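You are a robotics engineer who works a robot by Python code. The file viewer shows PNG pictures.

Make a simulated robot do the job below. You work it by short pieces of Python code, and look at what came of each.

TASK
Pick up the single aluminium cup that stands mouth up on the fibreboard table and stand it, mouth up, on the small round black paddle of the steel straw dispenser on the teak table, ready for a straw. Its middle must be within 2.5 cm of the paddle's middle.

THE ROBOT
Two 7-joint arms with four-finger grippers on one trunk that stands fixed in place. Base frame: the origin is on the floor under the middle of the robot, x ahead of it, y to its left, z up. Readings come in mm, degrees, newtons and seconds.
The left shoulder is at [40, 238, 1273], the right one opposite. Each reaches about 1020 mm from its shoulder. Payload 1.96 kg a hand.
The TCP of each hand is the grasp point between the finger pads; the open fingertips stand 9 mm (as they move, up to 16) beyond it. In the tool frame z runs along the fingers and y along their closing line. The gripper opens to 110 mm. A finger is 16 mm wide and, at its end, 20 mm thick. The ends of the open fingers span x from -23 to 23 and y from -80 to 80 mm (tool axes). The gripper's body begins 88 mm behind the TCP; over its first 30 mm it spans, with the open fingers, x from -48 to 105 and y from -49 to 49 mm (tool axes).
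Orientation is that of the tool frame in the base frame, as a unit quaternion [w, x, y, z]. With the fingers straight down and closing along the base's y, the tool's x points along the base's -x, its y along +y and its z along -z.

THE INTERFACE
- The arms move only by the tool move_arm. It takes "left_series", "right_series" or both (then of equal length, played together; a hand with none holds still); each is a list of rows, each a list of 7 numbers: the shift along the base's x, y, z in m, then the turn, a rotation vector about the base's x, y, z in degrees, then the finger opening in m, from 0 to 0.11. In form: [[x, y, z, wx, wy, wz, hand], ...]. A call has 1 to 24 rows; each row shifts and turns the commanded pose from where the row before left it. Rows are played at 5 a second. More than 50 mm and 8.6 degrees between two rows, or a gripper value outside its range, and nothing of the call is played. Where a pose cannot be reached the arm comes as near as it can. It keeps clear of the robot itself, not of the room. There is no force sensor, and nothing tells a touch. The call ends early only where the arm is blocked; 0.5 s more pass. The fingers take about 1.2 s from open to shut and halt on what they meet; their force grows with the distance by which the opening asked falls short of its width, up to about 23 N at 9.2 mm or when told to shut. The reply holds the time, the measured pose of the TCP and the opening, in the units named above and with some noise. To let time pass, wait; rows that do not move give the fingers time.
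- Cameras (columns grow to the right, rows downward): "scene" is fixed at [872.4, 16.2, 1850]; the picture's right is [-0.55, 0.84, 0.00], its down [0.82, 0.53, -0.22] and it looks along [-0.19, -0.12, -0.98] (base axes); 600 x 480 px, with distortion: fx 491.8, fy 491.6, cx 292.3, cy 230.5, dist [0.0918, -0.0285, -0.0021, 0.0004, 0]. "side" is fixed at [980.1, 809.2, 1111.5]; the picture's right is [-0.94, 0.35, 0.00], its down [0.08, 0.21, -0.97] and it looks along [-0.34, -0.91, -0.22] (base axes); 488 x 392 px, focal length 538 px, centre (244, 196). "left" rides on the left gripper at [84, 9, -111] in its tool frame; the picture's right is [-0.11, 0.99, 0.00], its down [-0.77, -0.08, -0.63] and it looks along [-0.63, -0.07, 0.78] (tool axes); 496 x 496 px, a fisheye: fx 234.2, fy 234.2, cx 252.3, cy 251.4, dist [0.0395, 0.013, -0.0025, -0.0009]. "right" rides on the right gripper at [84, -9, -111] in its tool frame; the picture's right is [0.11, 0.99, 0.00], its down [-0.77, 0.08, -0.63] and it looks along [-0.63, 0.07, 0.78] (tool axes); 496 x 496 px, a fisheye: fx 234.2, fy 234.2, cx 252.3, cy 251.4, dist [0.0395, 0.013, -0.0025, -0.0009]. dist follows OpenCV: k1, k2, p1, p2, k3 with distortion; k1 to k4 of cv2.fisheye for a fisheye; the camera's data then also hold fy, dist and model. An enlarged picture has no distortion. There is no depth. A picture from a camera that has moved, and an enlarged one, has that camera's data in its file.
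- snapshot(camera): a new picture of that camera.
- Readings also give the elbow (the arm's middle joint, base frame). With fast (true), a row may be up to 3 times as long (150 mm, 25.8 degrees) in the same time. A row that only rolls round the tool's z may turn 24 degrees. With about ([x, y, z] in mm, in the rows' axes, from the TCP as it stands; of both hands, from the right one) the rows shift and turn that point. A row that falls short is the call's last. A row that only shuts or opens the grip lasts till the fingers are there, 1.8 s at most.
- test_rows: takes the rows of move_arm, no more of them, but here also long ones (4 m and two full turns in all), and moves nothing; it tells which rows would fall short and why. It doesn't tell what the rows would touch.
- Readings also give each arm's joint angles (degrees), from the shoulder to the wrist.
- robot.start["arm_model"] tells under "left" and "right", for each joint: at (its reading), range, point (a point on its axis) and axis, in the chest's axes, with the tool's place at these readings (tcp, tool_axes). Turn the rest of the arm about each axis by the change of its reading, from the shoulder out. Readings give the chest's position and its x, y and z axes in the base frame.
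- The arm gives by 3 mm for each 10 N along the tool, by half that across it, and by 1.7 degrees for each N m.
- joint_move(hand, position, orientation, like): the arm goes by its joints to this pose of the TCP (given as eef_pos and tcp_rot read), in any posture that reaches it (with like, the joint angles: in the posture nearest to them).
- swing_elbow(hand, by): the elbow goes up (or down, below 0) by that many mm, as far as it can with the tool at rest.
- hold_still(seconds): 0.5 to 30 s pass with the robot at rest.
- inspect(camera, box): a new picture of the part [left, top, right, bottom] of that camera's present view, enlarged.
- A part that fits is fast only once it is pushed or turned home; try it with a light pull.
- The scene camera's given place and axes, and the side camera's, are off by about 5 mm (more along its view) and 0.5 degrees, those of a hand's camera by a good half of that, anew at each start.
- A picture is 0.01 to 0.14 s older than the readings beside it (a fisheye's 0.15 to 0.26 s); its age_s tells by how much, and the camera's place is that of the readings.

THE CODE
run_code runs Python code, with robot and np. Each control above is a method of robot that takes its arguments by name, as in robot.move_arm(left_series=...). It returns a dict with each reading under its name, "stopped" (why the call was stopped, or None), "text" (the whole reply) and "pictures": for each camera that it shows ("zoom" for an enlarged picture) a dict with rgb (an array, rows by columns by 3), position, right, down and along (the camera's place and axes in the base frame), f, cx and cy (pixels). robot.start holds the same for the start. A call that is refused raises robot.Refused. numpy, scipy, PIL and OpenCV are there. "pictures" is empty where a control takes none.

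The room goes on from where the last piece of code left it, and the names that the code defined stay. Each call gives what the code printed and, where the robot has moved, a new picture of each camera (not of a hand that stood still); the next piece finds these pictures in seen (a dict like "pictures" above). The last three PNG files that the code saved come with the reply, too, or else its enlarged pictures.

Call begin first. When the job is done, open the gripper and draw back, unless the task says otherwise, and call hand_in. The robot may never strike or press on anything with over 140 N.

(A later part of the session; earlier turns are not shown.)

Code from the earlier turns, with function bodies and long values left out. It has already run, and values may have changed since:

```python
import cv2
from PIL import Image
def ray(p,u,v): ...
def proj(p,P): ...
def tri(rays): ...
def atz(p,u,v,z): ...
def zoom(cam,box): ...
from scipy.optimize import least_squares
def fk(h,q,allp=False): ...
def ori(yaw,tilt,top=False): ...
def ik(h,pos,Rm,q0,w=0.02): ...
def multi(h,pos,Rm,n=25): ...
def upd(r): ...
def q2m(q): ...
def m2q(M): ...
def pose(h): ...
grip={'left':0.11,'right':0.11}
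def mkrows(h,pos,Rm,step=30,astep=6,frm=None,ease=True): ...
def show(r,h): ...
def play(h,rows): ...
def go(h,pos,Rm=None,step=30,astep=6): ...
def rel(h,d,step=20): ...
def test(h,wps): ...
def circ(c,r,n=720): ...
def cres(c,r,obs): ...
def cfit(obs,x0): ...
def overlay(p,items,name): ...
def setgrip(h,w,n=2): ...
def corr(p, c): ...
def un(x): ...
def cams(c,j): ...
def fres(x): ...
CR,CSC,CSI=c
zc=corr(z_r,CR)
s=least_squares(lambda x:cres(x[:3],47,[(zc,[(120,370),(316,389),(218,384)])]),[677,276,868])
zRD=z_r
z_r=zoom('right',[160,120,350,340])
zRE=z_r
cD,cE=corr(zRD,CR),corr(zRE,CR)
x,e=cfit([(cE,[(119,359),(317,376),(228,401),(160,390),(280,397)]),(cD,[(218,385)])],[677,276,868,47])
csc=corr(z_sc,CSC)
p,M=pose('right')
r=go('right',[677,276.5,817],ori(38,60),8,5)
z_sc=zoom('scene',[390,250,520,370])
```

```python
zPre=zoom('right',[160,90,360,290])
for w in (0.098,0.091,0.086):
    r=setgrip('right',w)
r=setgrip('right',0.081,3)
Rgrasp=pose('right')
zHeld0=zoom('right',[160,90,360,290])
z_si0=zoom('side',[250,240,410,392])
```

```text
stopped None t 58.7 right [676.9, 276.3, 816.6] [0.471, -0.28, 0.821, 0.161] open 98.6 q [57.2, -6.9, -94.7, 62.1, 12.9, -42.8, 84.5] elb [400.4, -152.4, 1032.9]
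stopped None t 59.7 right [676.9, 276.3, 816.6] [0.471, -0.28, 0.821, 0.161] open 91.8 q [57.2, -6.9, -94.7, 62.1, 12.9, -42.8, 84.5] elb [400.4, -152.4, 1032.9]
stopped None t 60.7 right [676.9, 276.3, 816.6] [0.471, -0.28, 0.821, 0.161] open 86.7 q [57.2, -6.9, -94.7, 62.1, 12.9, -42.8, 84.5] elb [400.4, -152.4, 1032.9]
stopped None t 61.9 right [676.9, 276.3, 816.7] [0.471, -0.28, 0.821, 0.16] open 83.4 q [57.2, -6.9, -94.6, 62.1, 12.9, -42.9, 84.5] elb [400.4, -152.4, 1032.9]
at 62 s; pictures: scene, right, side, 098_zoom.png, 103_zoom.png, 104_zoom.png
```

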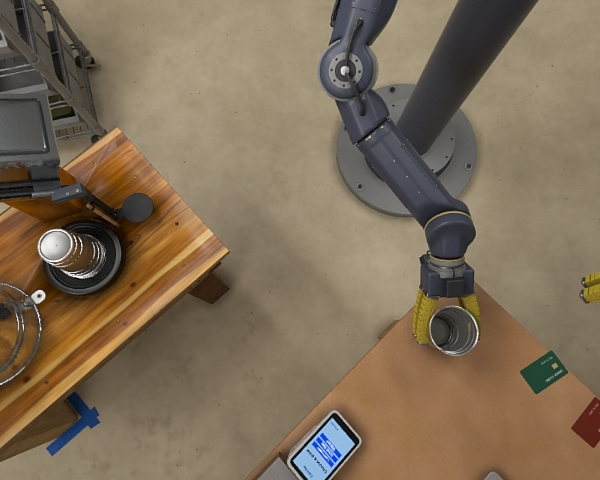

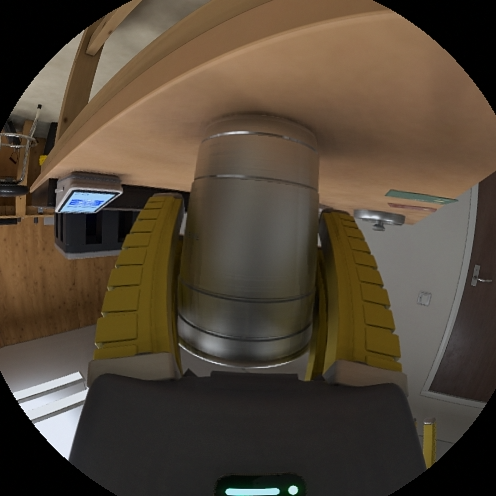

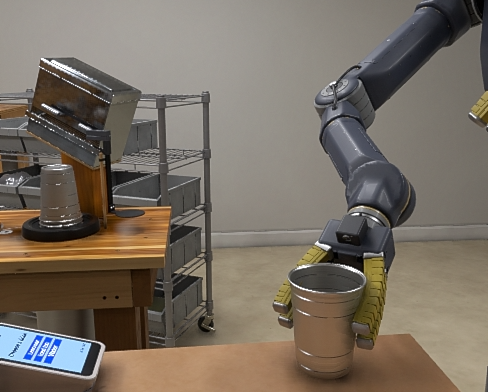

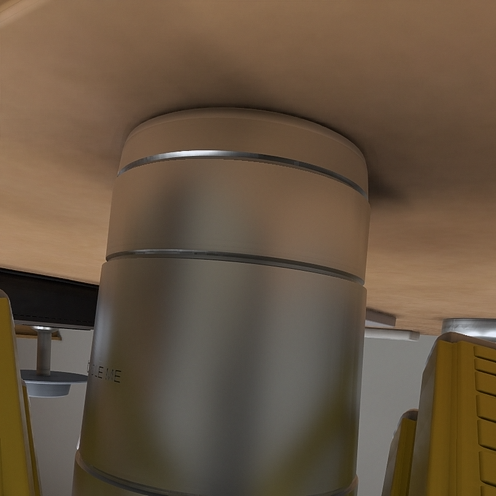

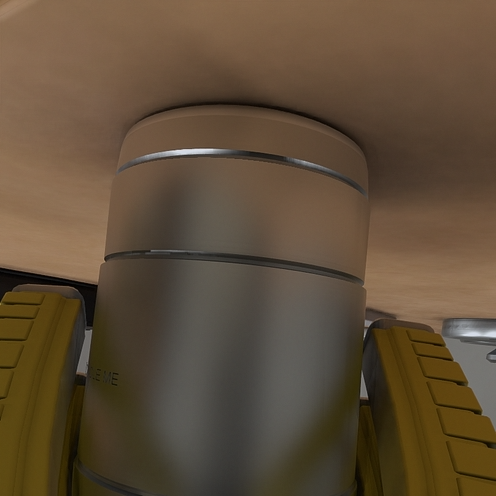

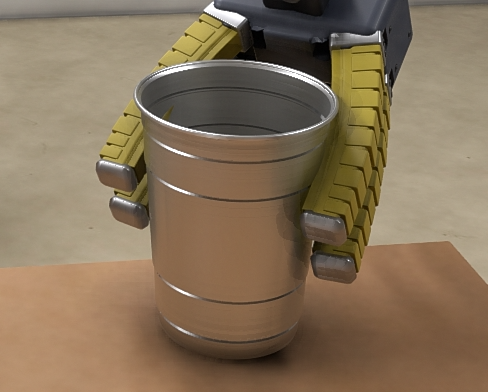

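```python
r=rel('right',[0,0,25],7)
r=go('right',[655,250,890],ori(36,60),14,5)
zHeld1=zoom('right',[160,90,360,290])
```

```text
stopped None t 63.5 right [676.6, 276.2, 842.3] [0.471, -0.28, 0.821, 0.161] open 83.4 q [58.7, -6.0, -93.6, 65.8, 16.4, -46.0, 83.3] elb [412.6, -159.4, 1045.3]
stopped None t 65.1 right [656.0, 251.1, 889.5] [0.476, -0.267, 0.824, 0.154] open 83.4 q [60.1, -0.8, -91.1, 79.9, 21.2, -58.4, 85.9] elb [422.6, -200.1, 1052.4]
at 65 s; pictures: scene, right, side, 108_zoom.png
```

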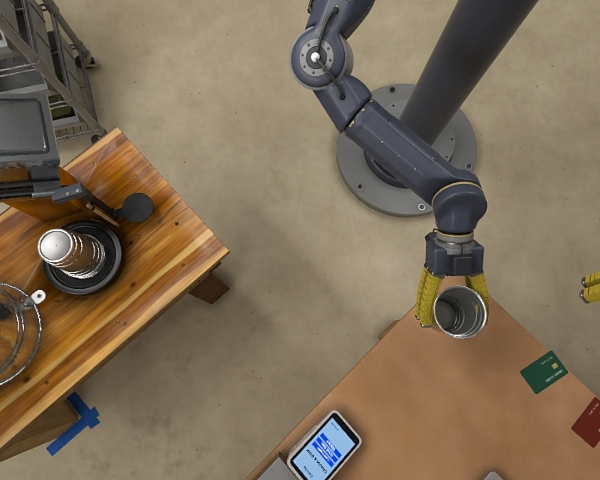

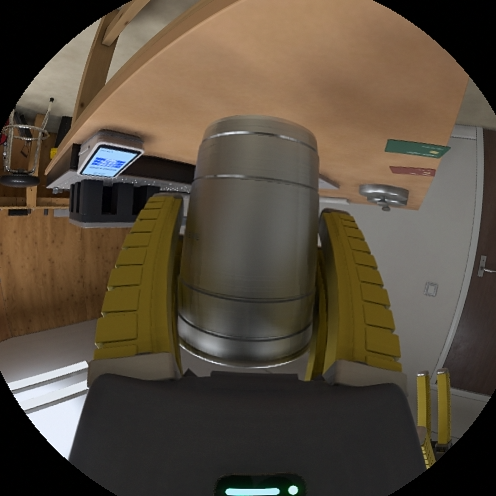

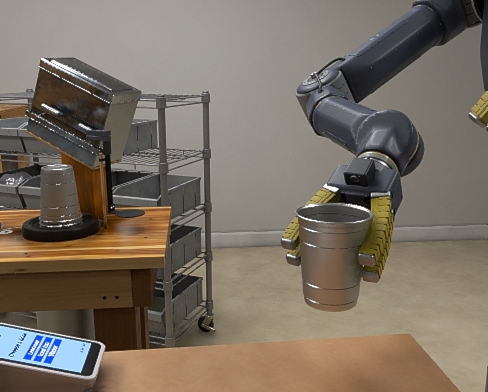

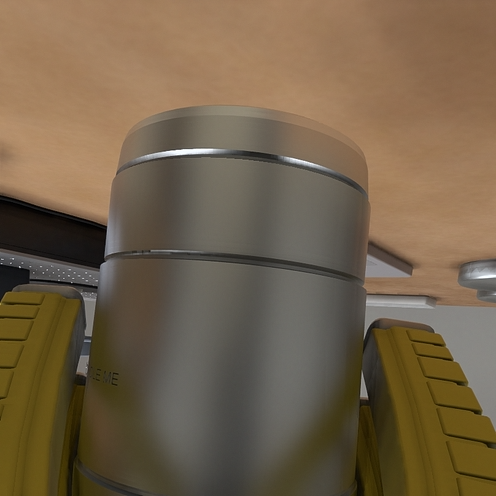

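```python
YAW=-28
test('right',[([620,-60,905],ori(10,60)),([660,-320,895],ori(-20,60)),([725,-382,885],ori(YAW,60)),([798,-420,870],ori(YAW,60)),([798,-420,850],ori(YAW,60))])
r=go('right',[620,-60,905],ori(10,60),22,3)
r=go('right',[660,-320,895],ori(-20,60),22,3)
r=go('right',[725,-382,885],ori(YAW,60),15,3)
r=upd(robot.hold_still(seconds=0.5));show(r,'right')
zHeld2=zoom('right',[160,90,360,290])
z_sc=zoom('scene',[80,120,230,260])
z_si=zoom('side',[80,110,230,240])
```

```text
every row is in reach
stopped None t 68.9 right [619.1, -61.5, 906.1] [0.498, -0.075, 0.863, 0.043] open 83.4 q [49.4, 30.1, -80.9, 115.6, 22.3, -90.5, 104.1] elb [347.8, -432.7, 1017.7]
stopped None t 72.1 right [660.3, -318.4, 894.8] [0.493, 0.153, 0.852, -0.084] open 83.4 q [44.5, 45.9, -70.3, 110.4, 25.2, -95.4, 117.0] elb [279.0, -533.4, 1044.5]
stopped None t 74.4 right [722.8, -382.7, 883.5] [0.485, 0.207, 0.841, -0.121] open 83.4 q [48.1, 44.0, -69.0, 95.7, 25.3, -88.3, 114.6] elb [303.0, -525.4, 1053.9]
stopped None t 74.9 right [722.8, -382.2, 883.6] [0.485, 0.207, 0.841, -0.12] open 83.4 q [48.1, 44.0, -69.0, 95.7, 25.3, -88.3, 114.6] elb [298.5, -523.9, 1058.6]
at 75 s; pictures: scene, right, side, 115_zoom.png, 116_zoom.png, 117_zoom.png
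```

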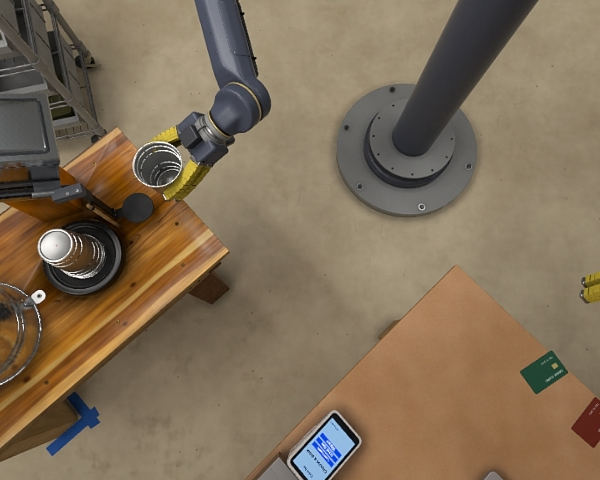

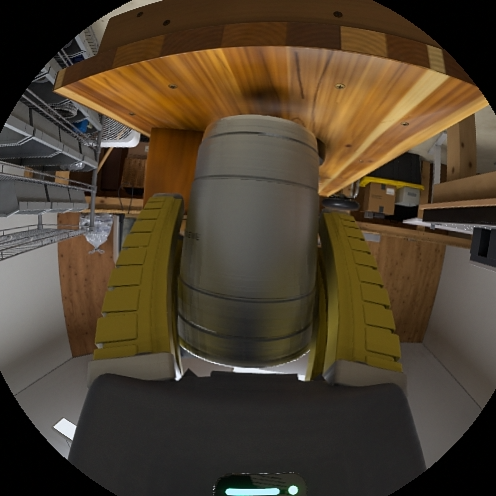

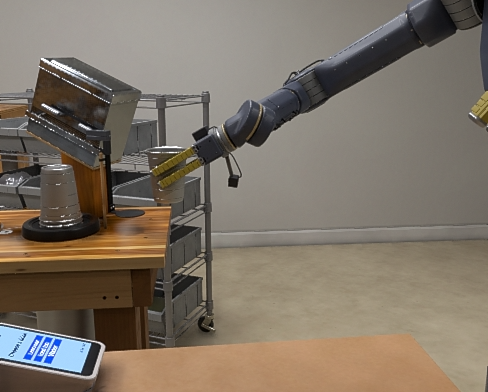

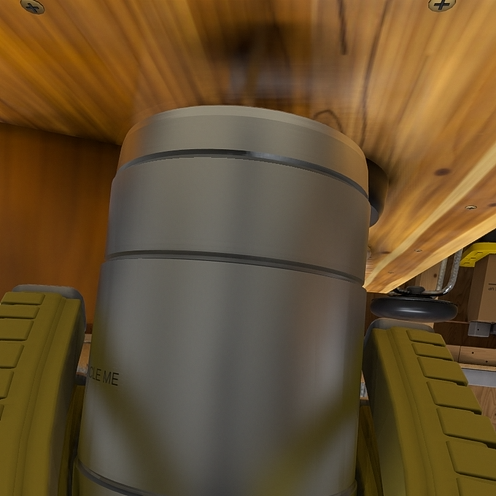

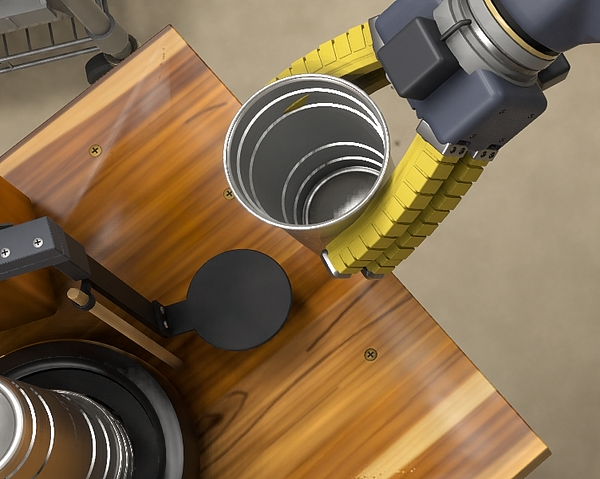

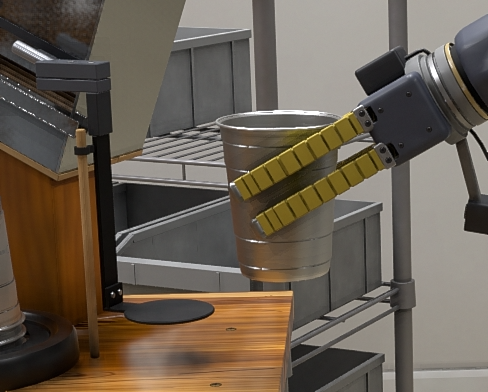

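```python
z_scP=zoom('scene',[110,130,200,230])
z_siP=zoom('side',[105,135,195,225])
csc,csi=corr(z_sc,CSC),corr(z_si,CSI)
print('paddle',tri([ray(csc,239.5,299.5),ray(csi,169,311)]))
print('rim',tri([ray(csc,307,152),ray(csi,279,120)]))
print(pose('right')[0])
```

```text
paddle (array([ 802.6204925 , -423.73618162,  785.69852385]), [0.4, 0.4])
rim (array([ 721.00553281, -380.9784216 ,  936.61029917]), [0.2, 0.2])
[ 722.8 -382.2  883.6]
at 75 s; pictures: 119_zoom.png, 120_zoom.png
```

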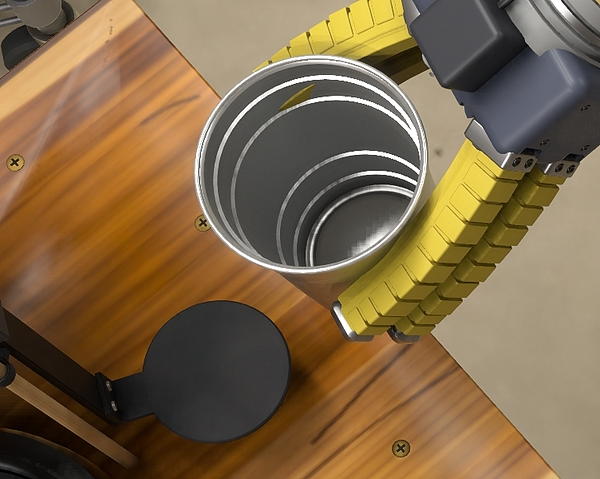

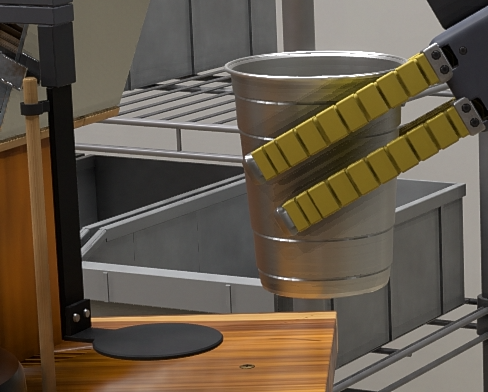

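```python
cs=corr(z_siP,CSI)
for rb in (28,31):
    s=least_squares(lambda x:cres([720.5,-381,x[0]],rb,[(cs,[(325,298)])]),[818]);print('base z',rb,s.x)
s=least_squares(lambda x:cres([x[1],-424,x[0]],34.2,[(cs,[(160,323),(223,339),(155,358),(93,345)])]),[786,802]);print('paddle',s.x,s.fun)
s=least_squares(lambda x:cres([x[0],-381,x[1]],x[2],[(cs,[(259,262),(392,260),(325,279),(290,276),(360,275)])]),[720,830,35]);print('low ring',s.x,s.fun)
r=go('right',[760,-401,866],ori(YAW,60),10,3)
r=go('right',[794,-418,864],ori(YAW,60),7,3)
r=upd(robot.hold_still(seconds=0.5));show(r,'right')
z_sc=zoom('scene',[80,150,190,250])
z_si=zoom('side',[85,135,175,230])
z_r=zoom('right',[180,70,340,190])
```

```text
base z 28 [819.02717254]
base z 31 [819.76547233]
paddle [785.79265386 802.34848389] [0.72039469 0.11080747 0.62098335 0.09626957]
low ring [719.66909838 831.25329599  35.16168617] [ 0.0576111  -0.03314826  0.47334588 -0.49075576  0.04021211]
stopped None t 76.6 right [761.3, -400.6, 865.8] [0.485, 0.211, 0.84, -0.123] open 83.4 q [50.4, 41.6, -70.7, 85.7, 22.8, -79.9, 111.8] elb [318.5, -508.5, 1058.7]
stopped None t 78.4 right [793.4, -419.9, 863.4] [0.486, 0.208, 0.84, -0.121] open 83.4 q [53.3, 40.0, -72.5, 77.7, 21.9, -72.3, 108.4] elb [335.5, -499.7, 1066.3]
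stopped None t 78.9 right [793.3, -419.4, 863.6] [0.486, 0.207, 0.84, -0.121] open 83.4 q [53.3, 40.0, -72.5, 77.7, 21.9, -72.3, 108.5] elb [335.5, -499.7, 1066.3]
at 79 s; pictures: scene, right, side, 124_zoom.png, 125_zoom.png, 126_zoom.png
```

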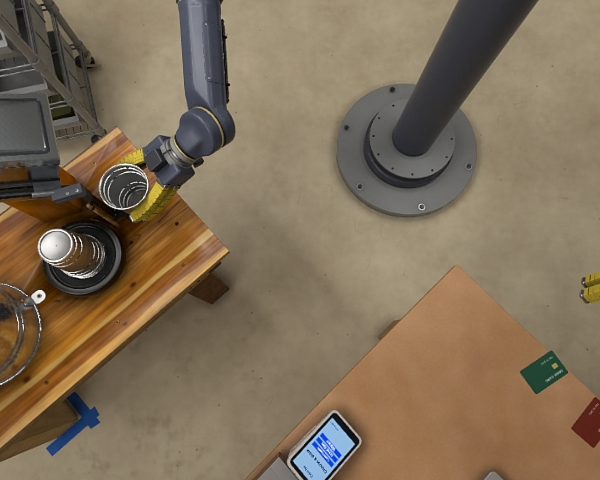

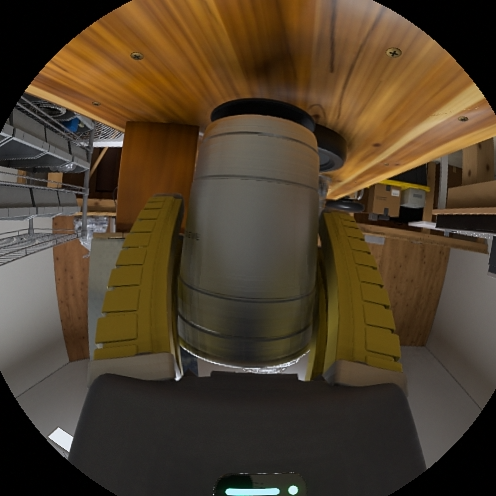

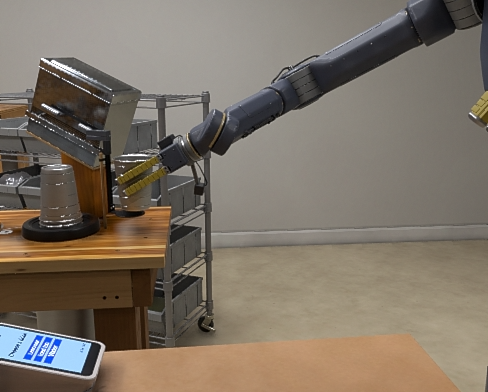

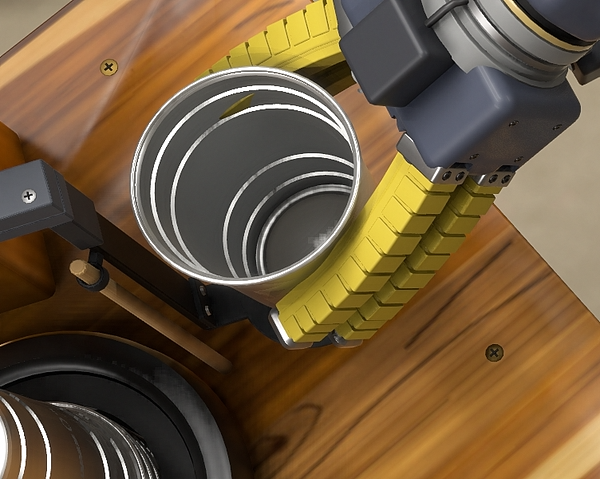

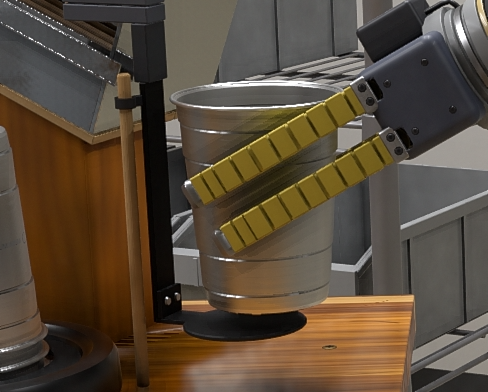

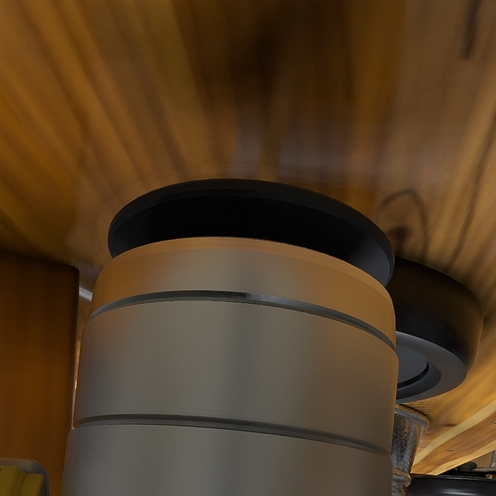

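```python
csc,csi,cr=corr(z_sc,CSC),corr(z_si,CSI),corr(z_r,CR)
Rm_,e=tri([ray(csc,246,176),ray(csi,261,95)]);print('rim',Rm_,e)
print('rim fit',cfit([(csc,[(131,180),(361,170),(250,67),(245,286),(165,100),(163,255),(328,254),(330,97)]),(csi,[(169,98),(255,81),(255,110)])],[792,-419,916,47]))
s=least_squares(lambda x:cres([x[0],-419,x[1]],x[2],[(csi,[(203,281),(331,281),(266,296),(230,293),(305,292)])]),[790,811,35]);print('low ring',s.x,s.fun)
for rb in (28,31):
    s=least_squares(lambda x:cres([791,-419,x[0]],rb,[(csi,[(266,314)])]),[800]);print('base z',rb,s.x)
s=least_squares(lambda x:cres([x[1],-424,x[0]],34.2,[(csi,[(306,321),(244,339),(183,327)])]),[786,802]);print('paddle',s.x,s.fun)
# hand camera
s=least_squares(lambda x:cres(x,34.2,[(cr,[(108,243),(394,270),(245,190),(180,194),(320,206),(130,216),(370,237)])]),[802,-424,786]);print('paddle by hand cam',s.x,s.fun)
s=least_squares(lambda x:cres(x,35.2,[(cr,[(89,320),(397,352),(240,296),(160,296),(320,312),(370,332),(110,308)])]),[791,-419,811]);print('low ring by hand cam',s.x,s.fun)
for rb in (30,32):
    s=least_squares(lambda x:cres(x,rb,[(cr,[(240,237),(160,241),(320,251),(365,273),(120,256)])]),[791,-419,800]);print('base by hand cam',rb,s.x,s.fun)
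```

```text
rim [ 789.82330874 -417.42856859  916.08975798] [0.9, 0.9]
rim fit (array([ 790.4, -417.4,  916.3,   47.6]), array([-0.2, -0.6, -0.2, -0.3,  1.3, -1.2,  1.6, -0.7,  0.3,  0.6,  0.6]))
low ring [789.237207   810.60001396  36.14835616] [ 0.10042011 -0.16812899  0.32819976 -0.68450865  0.53012951]
base z 28 [798.06659739]
base z 31 [798.84185103]
paddle [785.24961193 802.72694643] [-0.06911772  0.0132157  -0.06634426]
paddle by hand cam [ 805.29749894 -424.31540467  787.70378177] [ 0.08043879  0.48173428  0.73695956  0.48197289  0.17770187 -0.68352168
 -1.16786234]
low ring by hand cam [ 794.18764273 -419.63698313  810.87361129] [-0.05296734  0.2380894   0.43563063  0.32695711 -0.190195   -0.55561834
 -0.19630961]
base by hand cam 30 [ 787.77380754 -416.86470319  802.06785595] [-0.09407642 -0.00299208  0.1363384  -0.05340187  0.01387489]
base by hand cam 32 [ 795.87949221 -420.49350012  798.96381196] [-0.10034819 -0.00319156  0.14542762 -0.05696197  0.01479989]
at 79 s; pictures: none, as the robot has not moved
```

```python
r=go('right',[800.3,-422,860],ori(YAW,60),3,3)
r=rel('right',[0,0,-4.5],2)
r=upd(robot.hold_still(seconds=0.5));show(r,'right')
z_sc=zoom('scene',[80,150,190,250])
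z_si=zoom('side',[92,150,172,230])
z_r=zoom('right',[180,70,340,190])
```

```text
stopped None t 80.4 right [802.1, -422.0, 861.2] [0.485, 0.211, 0.84, -0.122] open 83.4 q [53.6, 39.1, -72.4, 75.4, 21.5, -71.0, 108.0] elb [339.8, -493.4, 1067.3]
stopped None t 81.5 right [801.4, -422.3, 855.5] [0.485, 0.21, 0.84, -0.123] open 83.4 q [53.3, 38.8, -72.4, 74.8, 21.0, -70.6, 108.1] elb [336.5, -490.9, 1060.9]
stopped None t 82.0 right [801.4, -422.2, 855.5] [0.485, 0.21, 0.84, -0.123] open 83.4 q [53.3, 38.8, -72.4, 74.8, 21.0, -70.6, 108.1] elb [336.5, -490.9, 1060.9]
at 82 s; pictures: scene, right, side, 131_zoom.png, 132_zoom.png, 133_zoom.png
```

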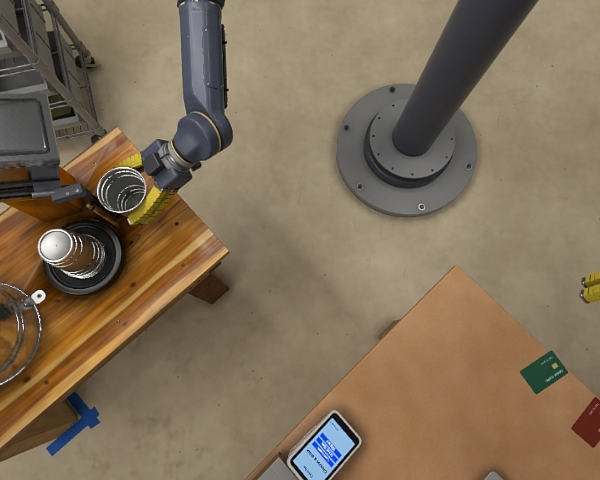

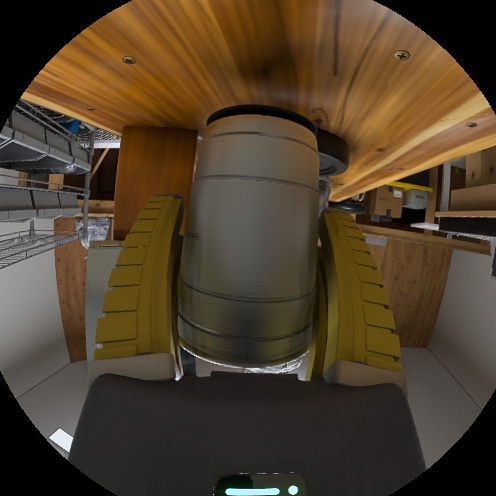

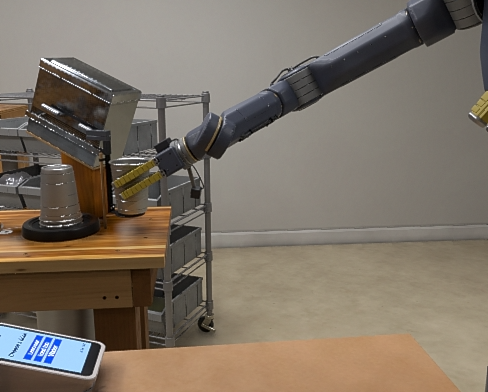

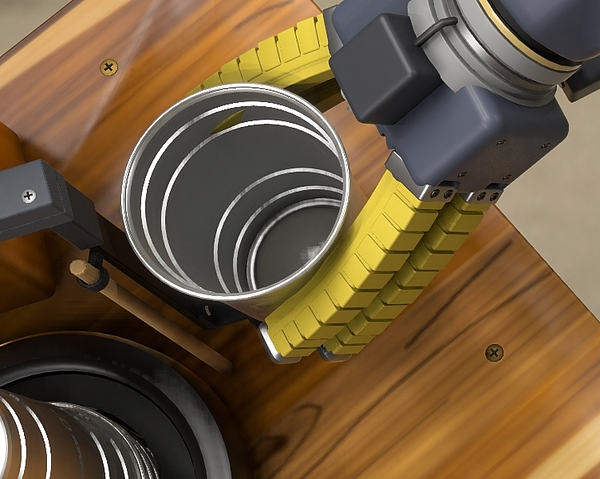

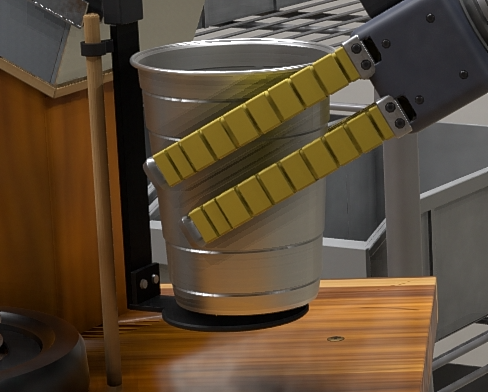

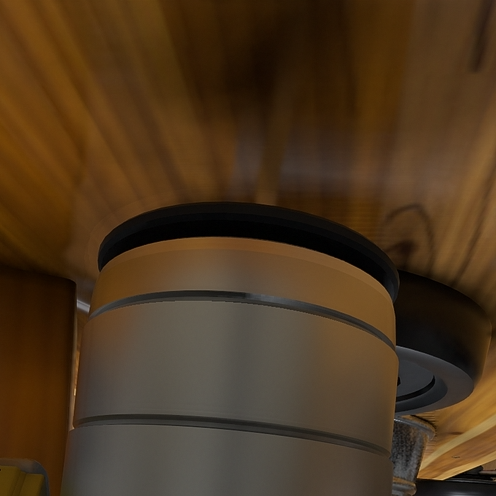

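```python
def crop_pair(a,b,name):
    Image.fromarray(np.concatenate([a,b],1)).save(name)
ref_si=zoom('side',[98,175,162,230])
ref_sc=z_sc
def lever_shift(a,b,box):
    x0,y0,x1,y1=box
    A=cv2.cvtColor(a['rgb'],cv2.COLOR_RGB2GRAY).astype(np.float32)[y0:y1,x0:x1]
    B=cv2.cvtColor(b['rgb'],cv2.COLOR_RGB2GRAY).astype(np.float32)[y0-8:y1+8,x0-8:x1+8]
    m=cv2.matchTemplate(B,A,cv2.TM_CCOEFF_NORMED);i=np.unravel_index(m.argmax(),m.shape)
    return i[1]-8,i[0]-8,round(float(m.max()),3)
r=play('right',[[0,0,-0.00125,0,0,0,grip['right']]]*2+[[0,0,0,0,0,0,grip['right']]]*2)
a_si=zoom('side',[98,175,162,230]);a_r=zoom('right',[180,70,340,190])
crop_pair(ref_si['rgb'],a_si['rgb'],'p1.png')
crop_pair(z_r['rgb'][150:350],a_r['rgb'][150:350],'p2.png')
```

```text
stopped None t 82.9 right [801.1, -421.2, 853.0] [0.485, 0.21, 0.84, -0.123] open 83.4 q [53.2, 38.7, -72.4, 74.5, 20.7, -70.3, 108.2] elb [336.3, -488.9, 1062.9]
at 83 s; pictures: scene, side, p1.png, p2.png
```

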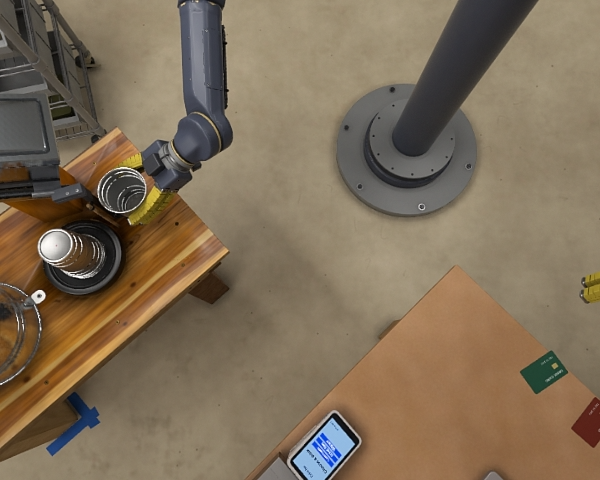

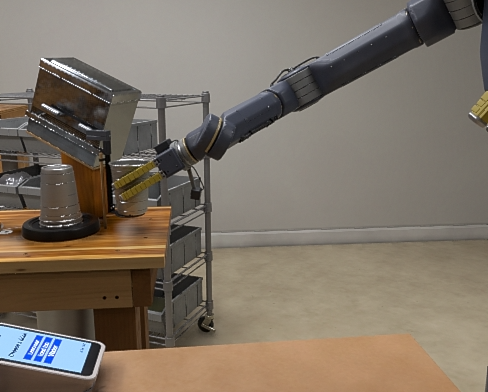

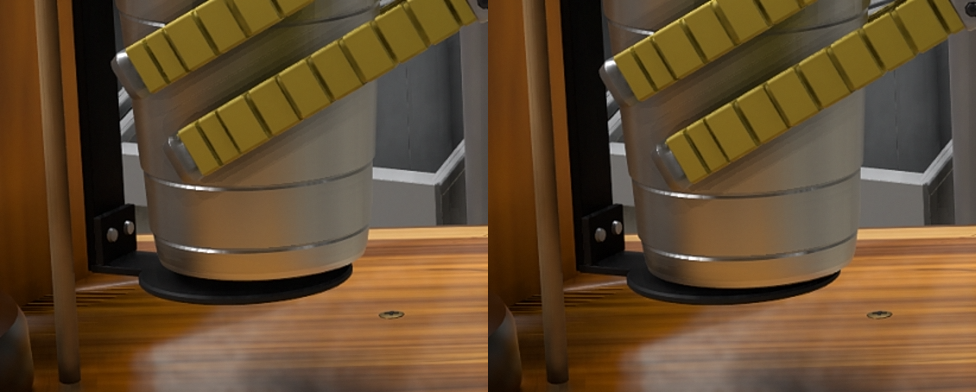

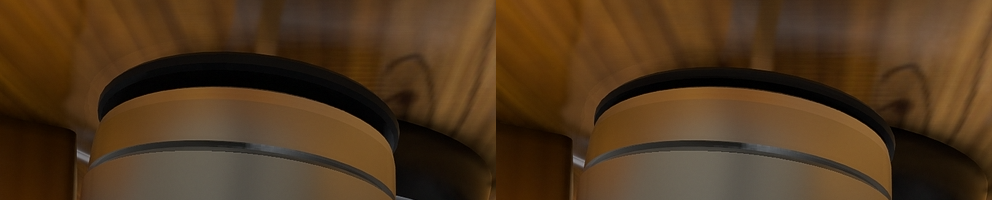

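```python
r=play('right',[[0,-0.0004,-0.001,0,0,0,grip['right']]]*2+[[0,0,0,0,0,0,grip['right']]]*3)
b_si=zoom('side',[98,175,162,230]);b_r=zoom('right',[180,70,340,190])
print('lever',lever_shift(ref_si,b_si,(85,195,138,275)),'rod',lever_shift(ref_si,b_si,(40,330,95,383)))
crop_pair(a_si['rgb'],b_si['rgb'],'p1.png')
g=lambda im:(255*(im/255.)**0.55).astype(np.uint8)
Image.fromarray(cv2.resize(np.concatenate([g(a_r['rgb'][190:320,60:430]),g(b_r['rgb'][190:320,60:430])],0),None,fx=2,fy=2,interpolation=cv2.INTER_CUBIC)).save('p2.png')
```

```text
stopped None t 84.0 right [801.2, -421.8, 851.8] [0.485, 0.212, 0.839, -0.124] open 83.4 q [53.1, 38.6, -72.4, 74.2, 20.4, -70.1, 108.2] elb [338.4, -490.9, 1062.3]
lever (np.int64(0), np.int64(0), 0.998) rod (np.int64(0), np.int64(0), 0.994)
at 84 s; pictures: scene, side, p1.png, p2.png
```

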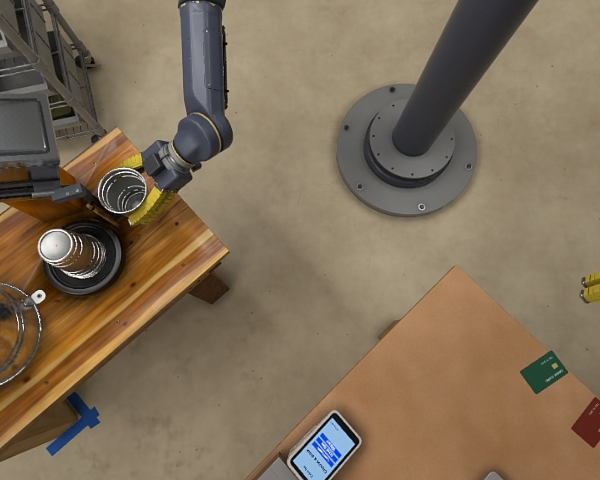

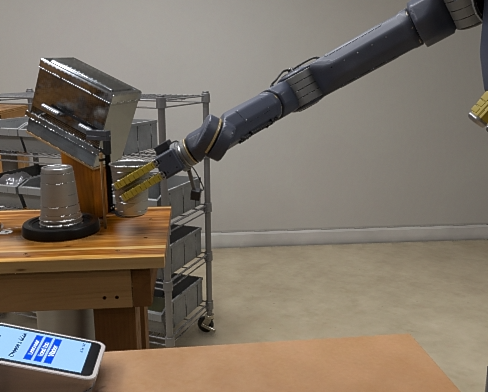

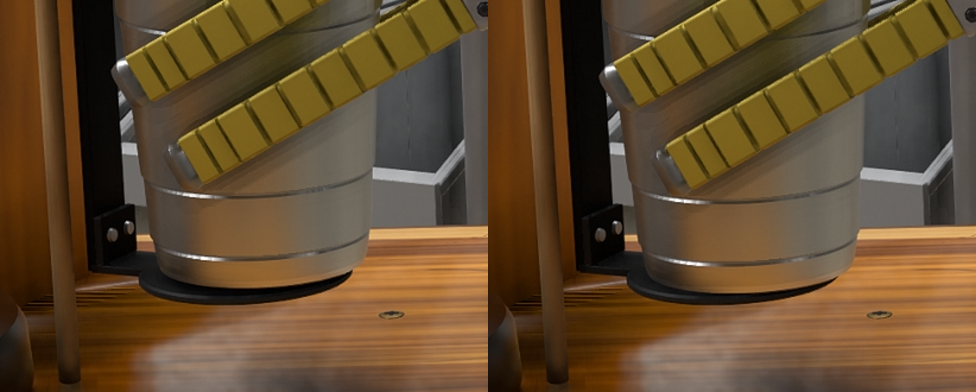

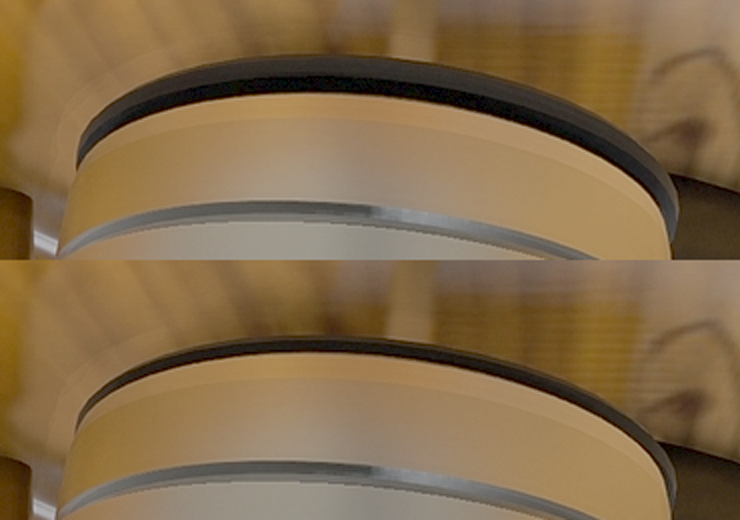

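```python
r=play('right',[[0,0,-0.0008,0,0,0,grip['right']]]+[[0,0,0,0,0,0,grip['right']]]*3)
c_si=zoom('side',[98,175,162,230]);c_r=zoom('right',[180,70,340,190])
print('lever',lever_shift(ref_si,c_si,(85,195,138,275)),'rod',lever_shift(ref_si,c_si,(40,330,95,383)),'cup',lever_shift(b_si,c_si,(170,195,350,270)))
crop_pair(b_si['rgb'],c_si['rgb'],'p1.png')
Image.fromarray(cv2.resize(np.concatenate([g(b_r['rgb'][190:320,60:430]),g(c_r['rgb'][190:320,60:430])],0),None,fx=2,fy=2,interpolation=cv2.INTER_CUBIC)).save('p2.png')
```

```text
stopped None t 84.9 right [801.1, -421.8, 851.4] [0.485, 0.212, 0.839, -0.125] open 83.4 q [53.0, 38.6, -72.4, 74.2, 20.4, -70.0, 108.2] elb [339.6, -488.3, 1059.1]
lever (np.int64(0), np.int64(0), 0.998) rod (np.int64(0), np.int64(0), 0.994) cup (np.int64(-1), np.int64(0), 0.992)
at 85 s; pictures: scene, side, p1.png, p2.png
```

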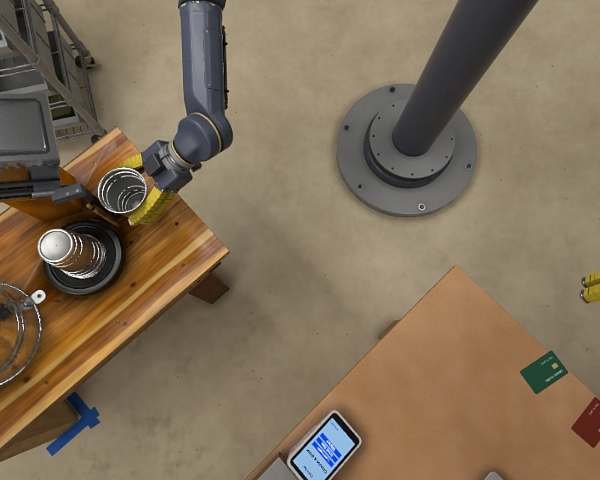

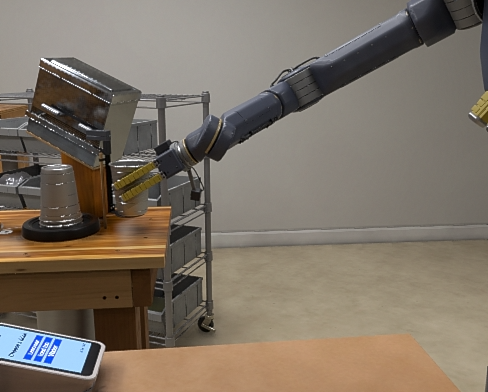

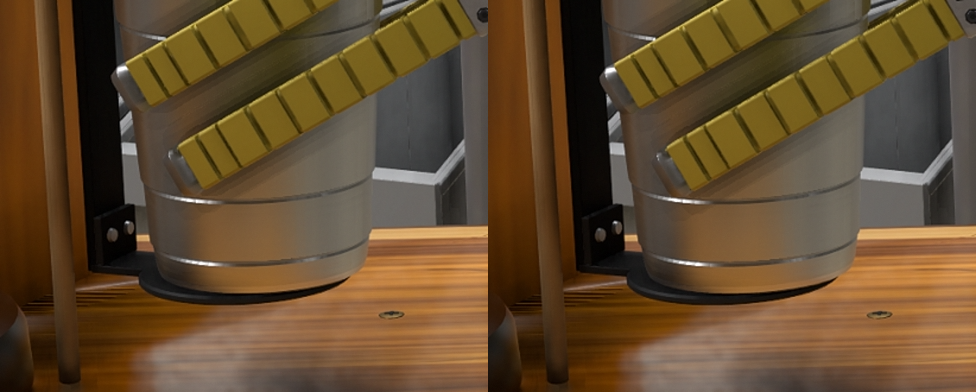

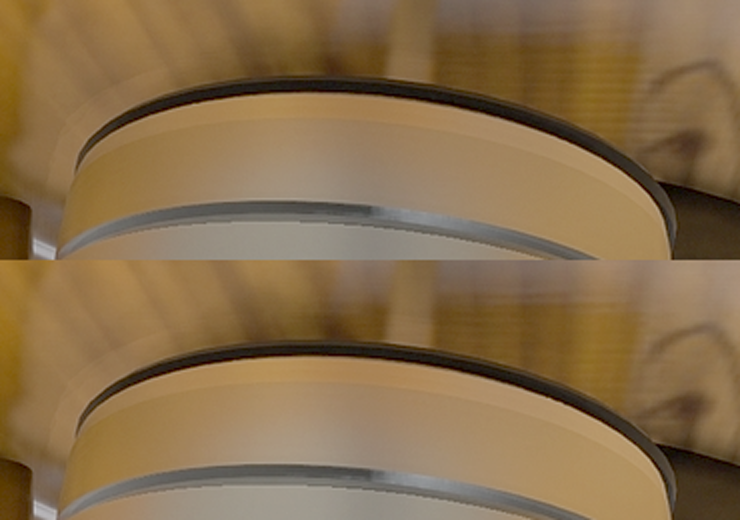

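```python
for w in (0.085,0.090,0.098):
    r=setgrip('right',w,2)
d_si=zoom('side',[98,175,162,230])
print('lever',lever_shift(ref_si,d_si,(85,195,138,275)),'cup',lever_shift(c_si,d_si,(170,215,350,280)))
z_sc=zoom('scene',[80,130,200,250])
```

```text
stopped None t 85.9 right [801.4, -421.5, 849.4] [0.484, 0.212, 0.84, -0.124] open 86.1 q [53.0, 38.5, -72.4, 74.2, 20.5, -70.1, 108.2] elb [339.6, -488.3, 1059.1]
stopped None t 86.6 right [801.4, -421.5, 849.4] [0.485, 0.211, 0.84, -0.123] open 90.7 q [53.0, 38.5, -72.4, 74.2, 20.5, -70.1, 108.2] elb [339.6, -488.3, 1059.1]
stopped None t 87.6 right [801.4, -421.5, 849.4] [0.485, 0.211, 0.84, -0.123] open 98.9 q [53.0, 38.5, -72.4, 74.2, 20.5, -70.1, 108.2] elb [339.6, -488.3, 1059.1]
lever (np.int64(0), np.int64(0), 0.999) cup (np.int64(1), np.int64(0), 0.983)
at 88 s; pictures: scene, right, side, 151_zoom.png, 152_zoom.png
```

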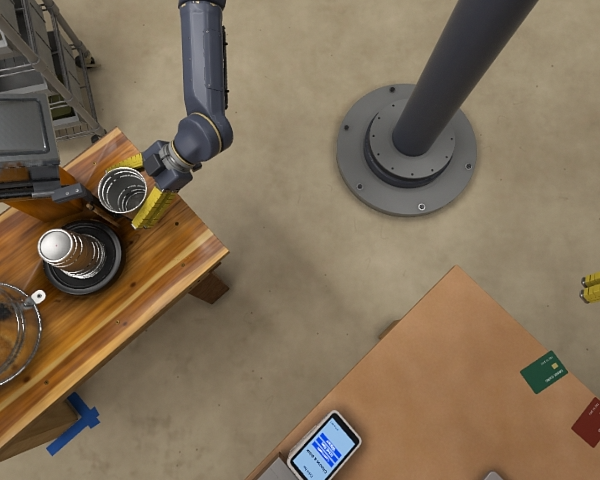

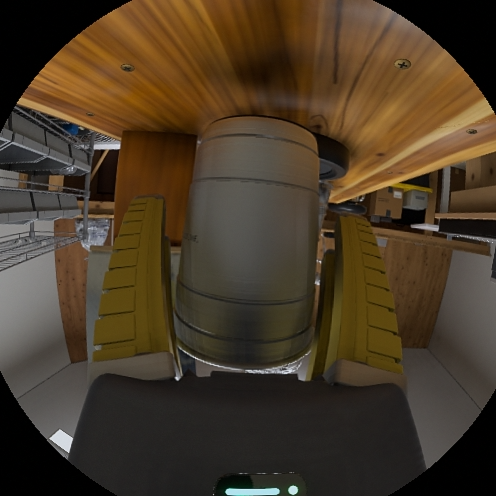

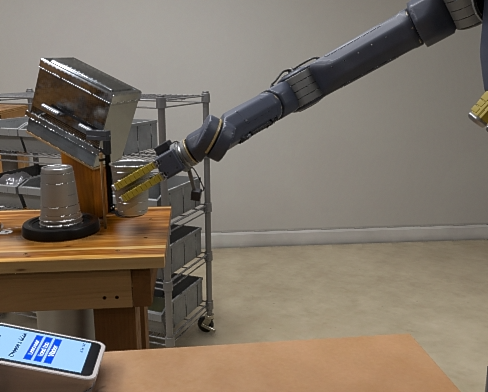

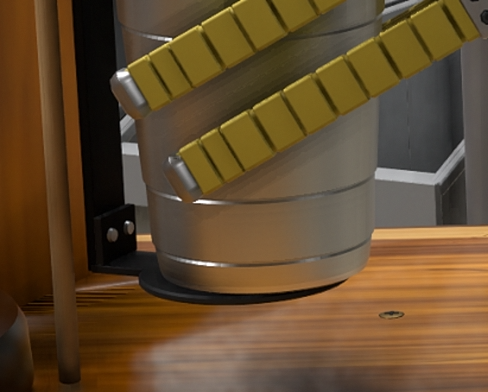

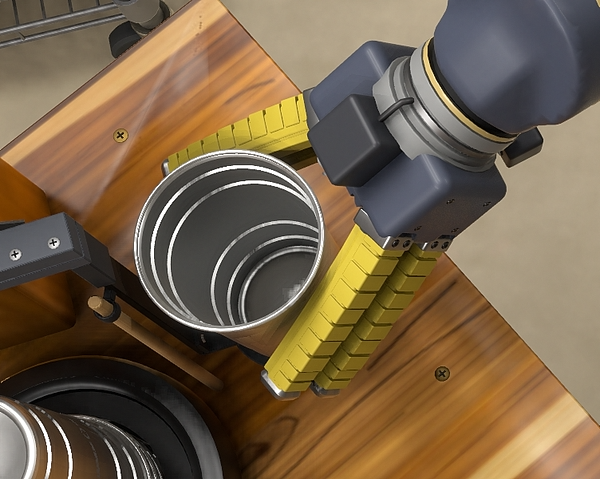

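```python
r=setgrip('right',0.11,2)
u=np.array([np.cos(np.radians(YAW)),np.sin(np.radians(YAW)),0])
r=rel('right',-u*30,6)
r=rel('right',-u*60+[0,0,10],12)
z_r=zoom('right',[180,110,340,290])
r=go('right',[610,-310,950],ori(-22,60),22,4)
r=upd(robot.hold_still(seconds=3));show(r,'right')
z_sc=zoom('scene',[70,145,180,245])
z_si=zoom('side',[85,135,175,230])
```

```text
stopped None t 88.6 right [801.4, -421.5, 849.4] [0.485, 0.211, 0.84, -0.123] open 109.9 q [53.0, 38.5, -72.4, 74.2, 20.5, -70.1, 108.2] elb [339.6, -488.3, 1059.1]
stopped None t 90.5 right [774.2, -407.6, 850.7] [0.485, 0.211, 0.84, -0.123] open 109.9 q [51.2, 40.3, -72.3, 80.8, 21.1, -75.6, 111.5] elb [326.7, -500.8, 1058.2]
stopped None t 92.4 right [723.1, -380.4, 861.5] [0.485, 0.211, 0.84, -0.123] open 109.9 q [47.4, 42.9, -70.6, 93.4, 23.3, -87.2, 116.6] elb [298.7, -517.3, 1046.1]
stopped None t 94.7 right [608.8, -311.1, 951.2] [0.49, 0.166, 0.851, -0.094] open 109.9 q [42.6, 47.3, -65.0, 123.5, 34.9, -113.0, 121.7] elb [266.6, -543.9, 1046.6]
stopped None t 97.7 right [609.3, -311.4, 951.0] [0.491, 0.167, 0.85, -0.095] open 109.9 q [42.6, 47.2, -65.0, 123.4, 34.9, -113.0, 121.7] elb [269.9, -543.5, 1043.9]
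at 98 s; pictures: scene, right, side, 157_zoom.png, 160_zoom.png, 161_zoom.png
```

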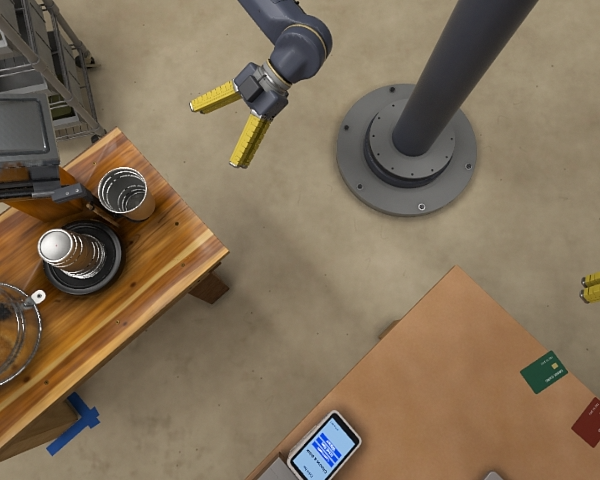

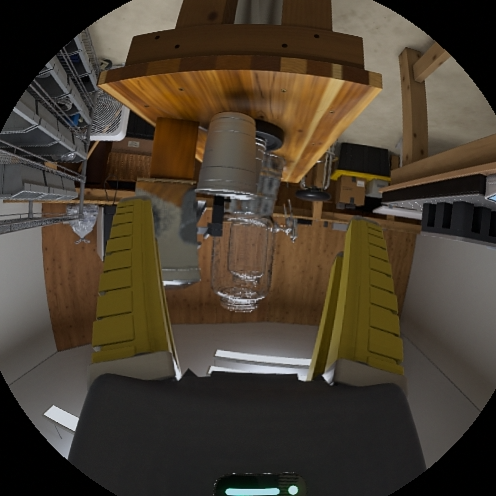

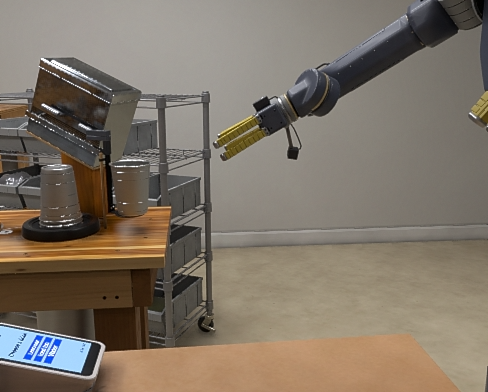

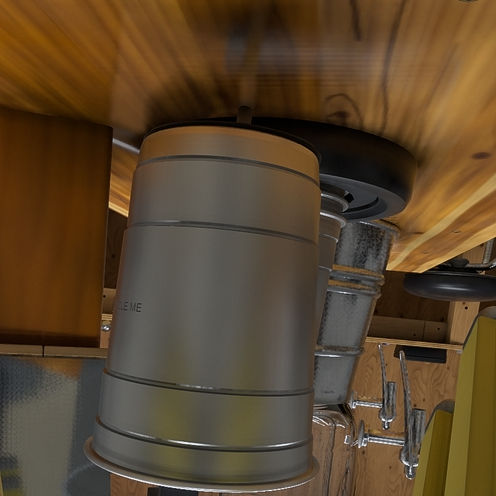

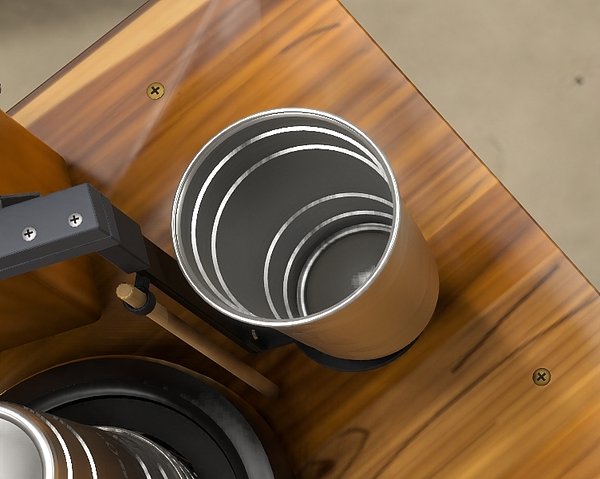

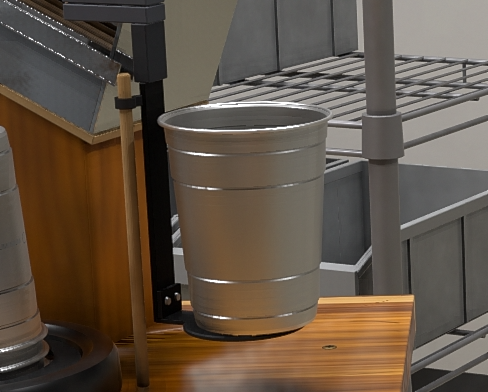

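```python
csc,csi=corr(z_sc,CSC),corr(z_si,CSI)
X,e=tri([ray(csc,286,217),ray(csi,245,117)]);print('rim centre',X.round(1),e,'offset',np.hypot(X[0]-802.6,X[1]+423.8).round(1))
a=robot.start['pictures']['scene']['rgb'];b=seen['scene']['rgb']
d=np.abs(cv2.GaussianBlur(a,(3,3),0).astype(int)-cv2.GaussianBlur(b,(3,3),0)).max(2)
Image.fromarray(np.concatenate([b,np.repeat(np.clip(d*3,0,255).astype(np.uint8)[...,None],3,2)],1)).save('diff.png')
```

```text
rim centre [ 797.5 -421.2  903.7] [0.2, 0.2] offset 5.8
at 98 s; pictures: diff.png
```

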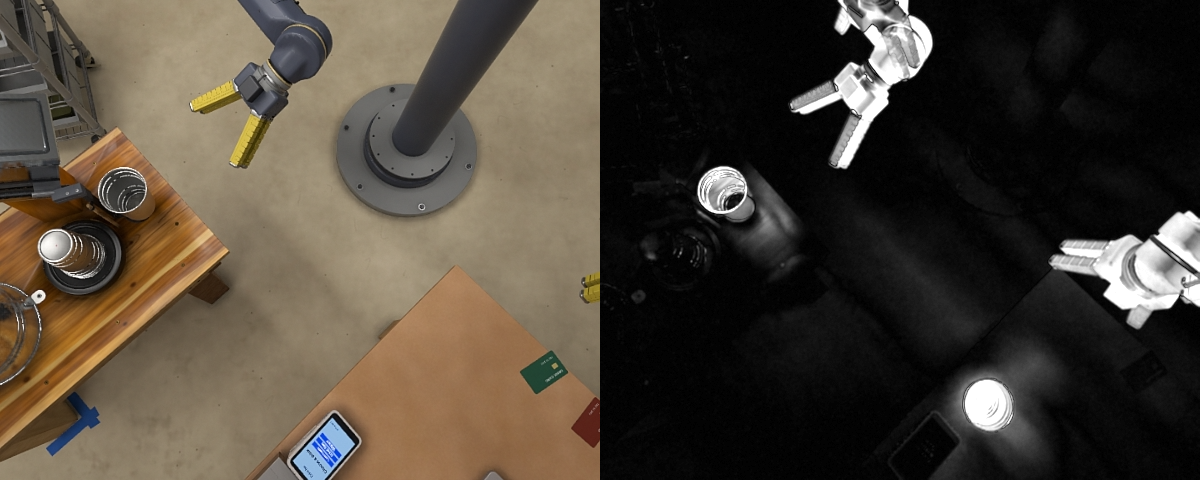

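Request:
hand_in()

```text
Handed in.
```

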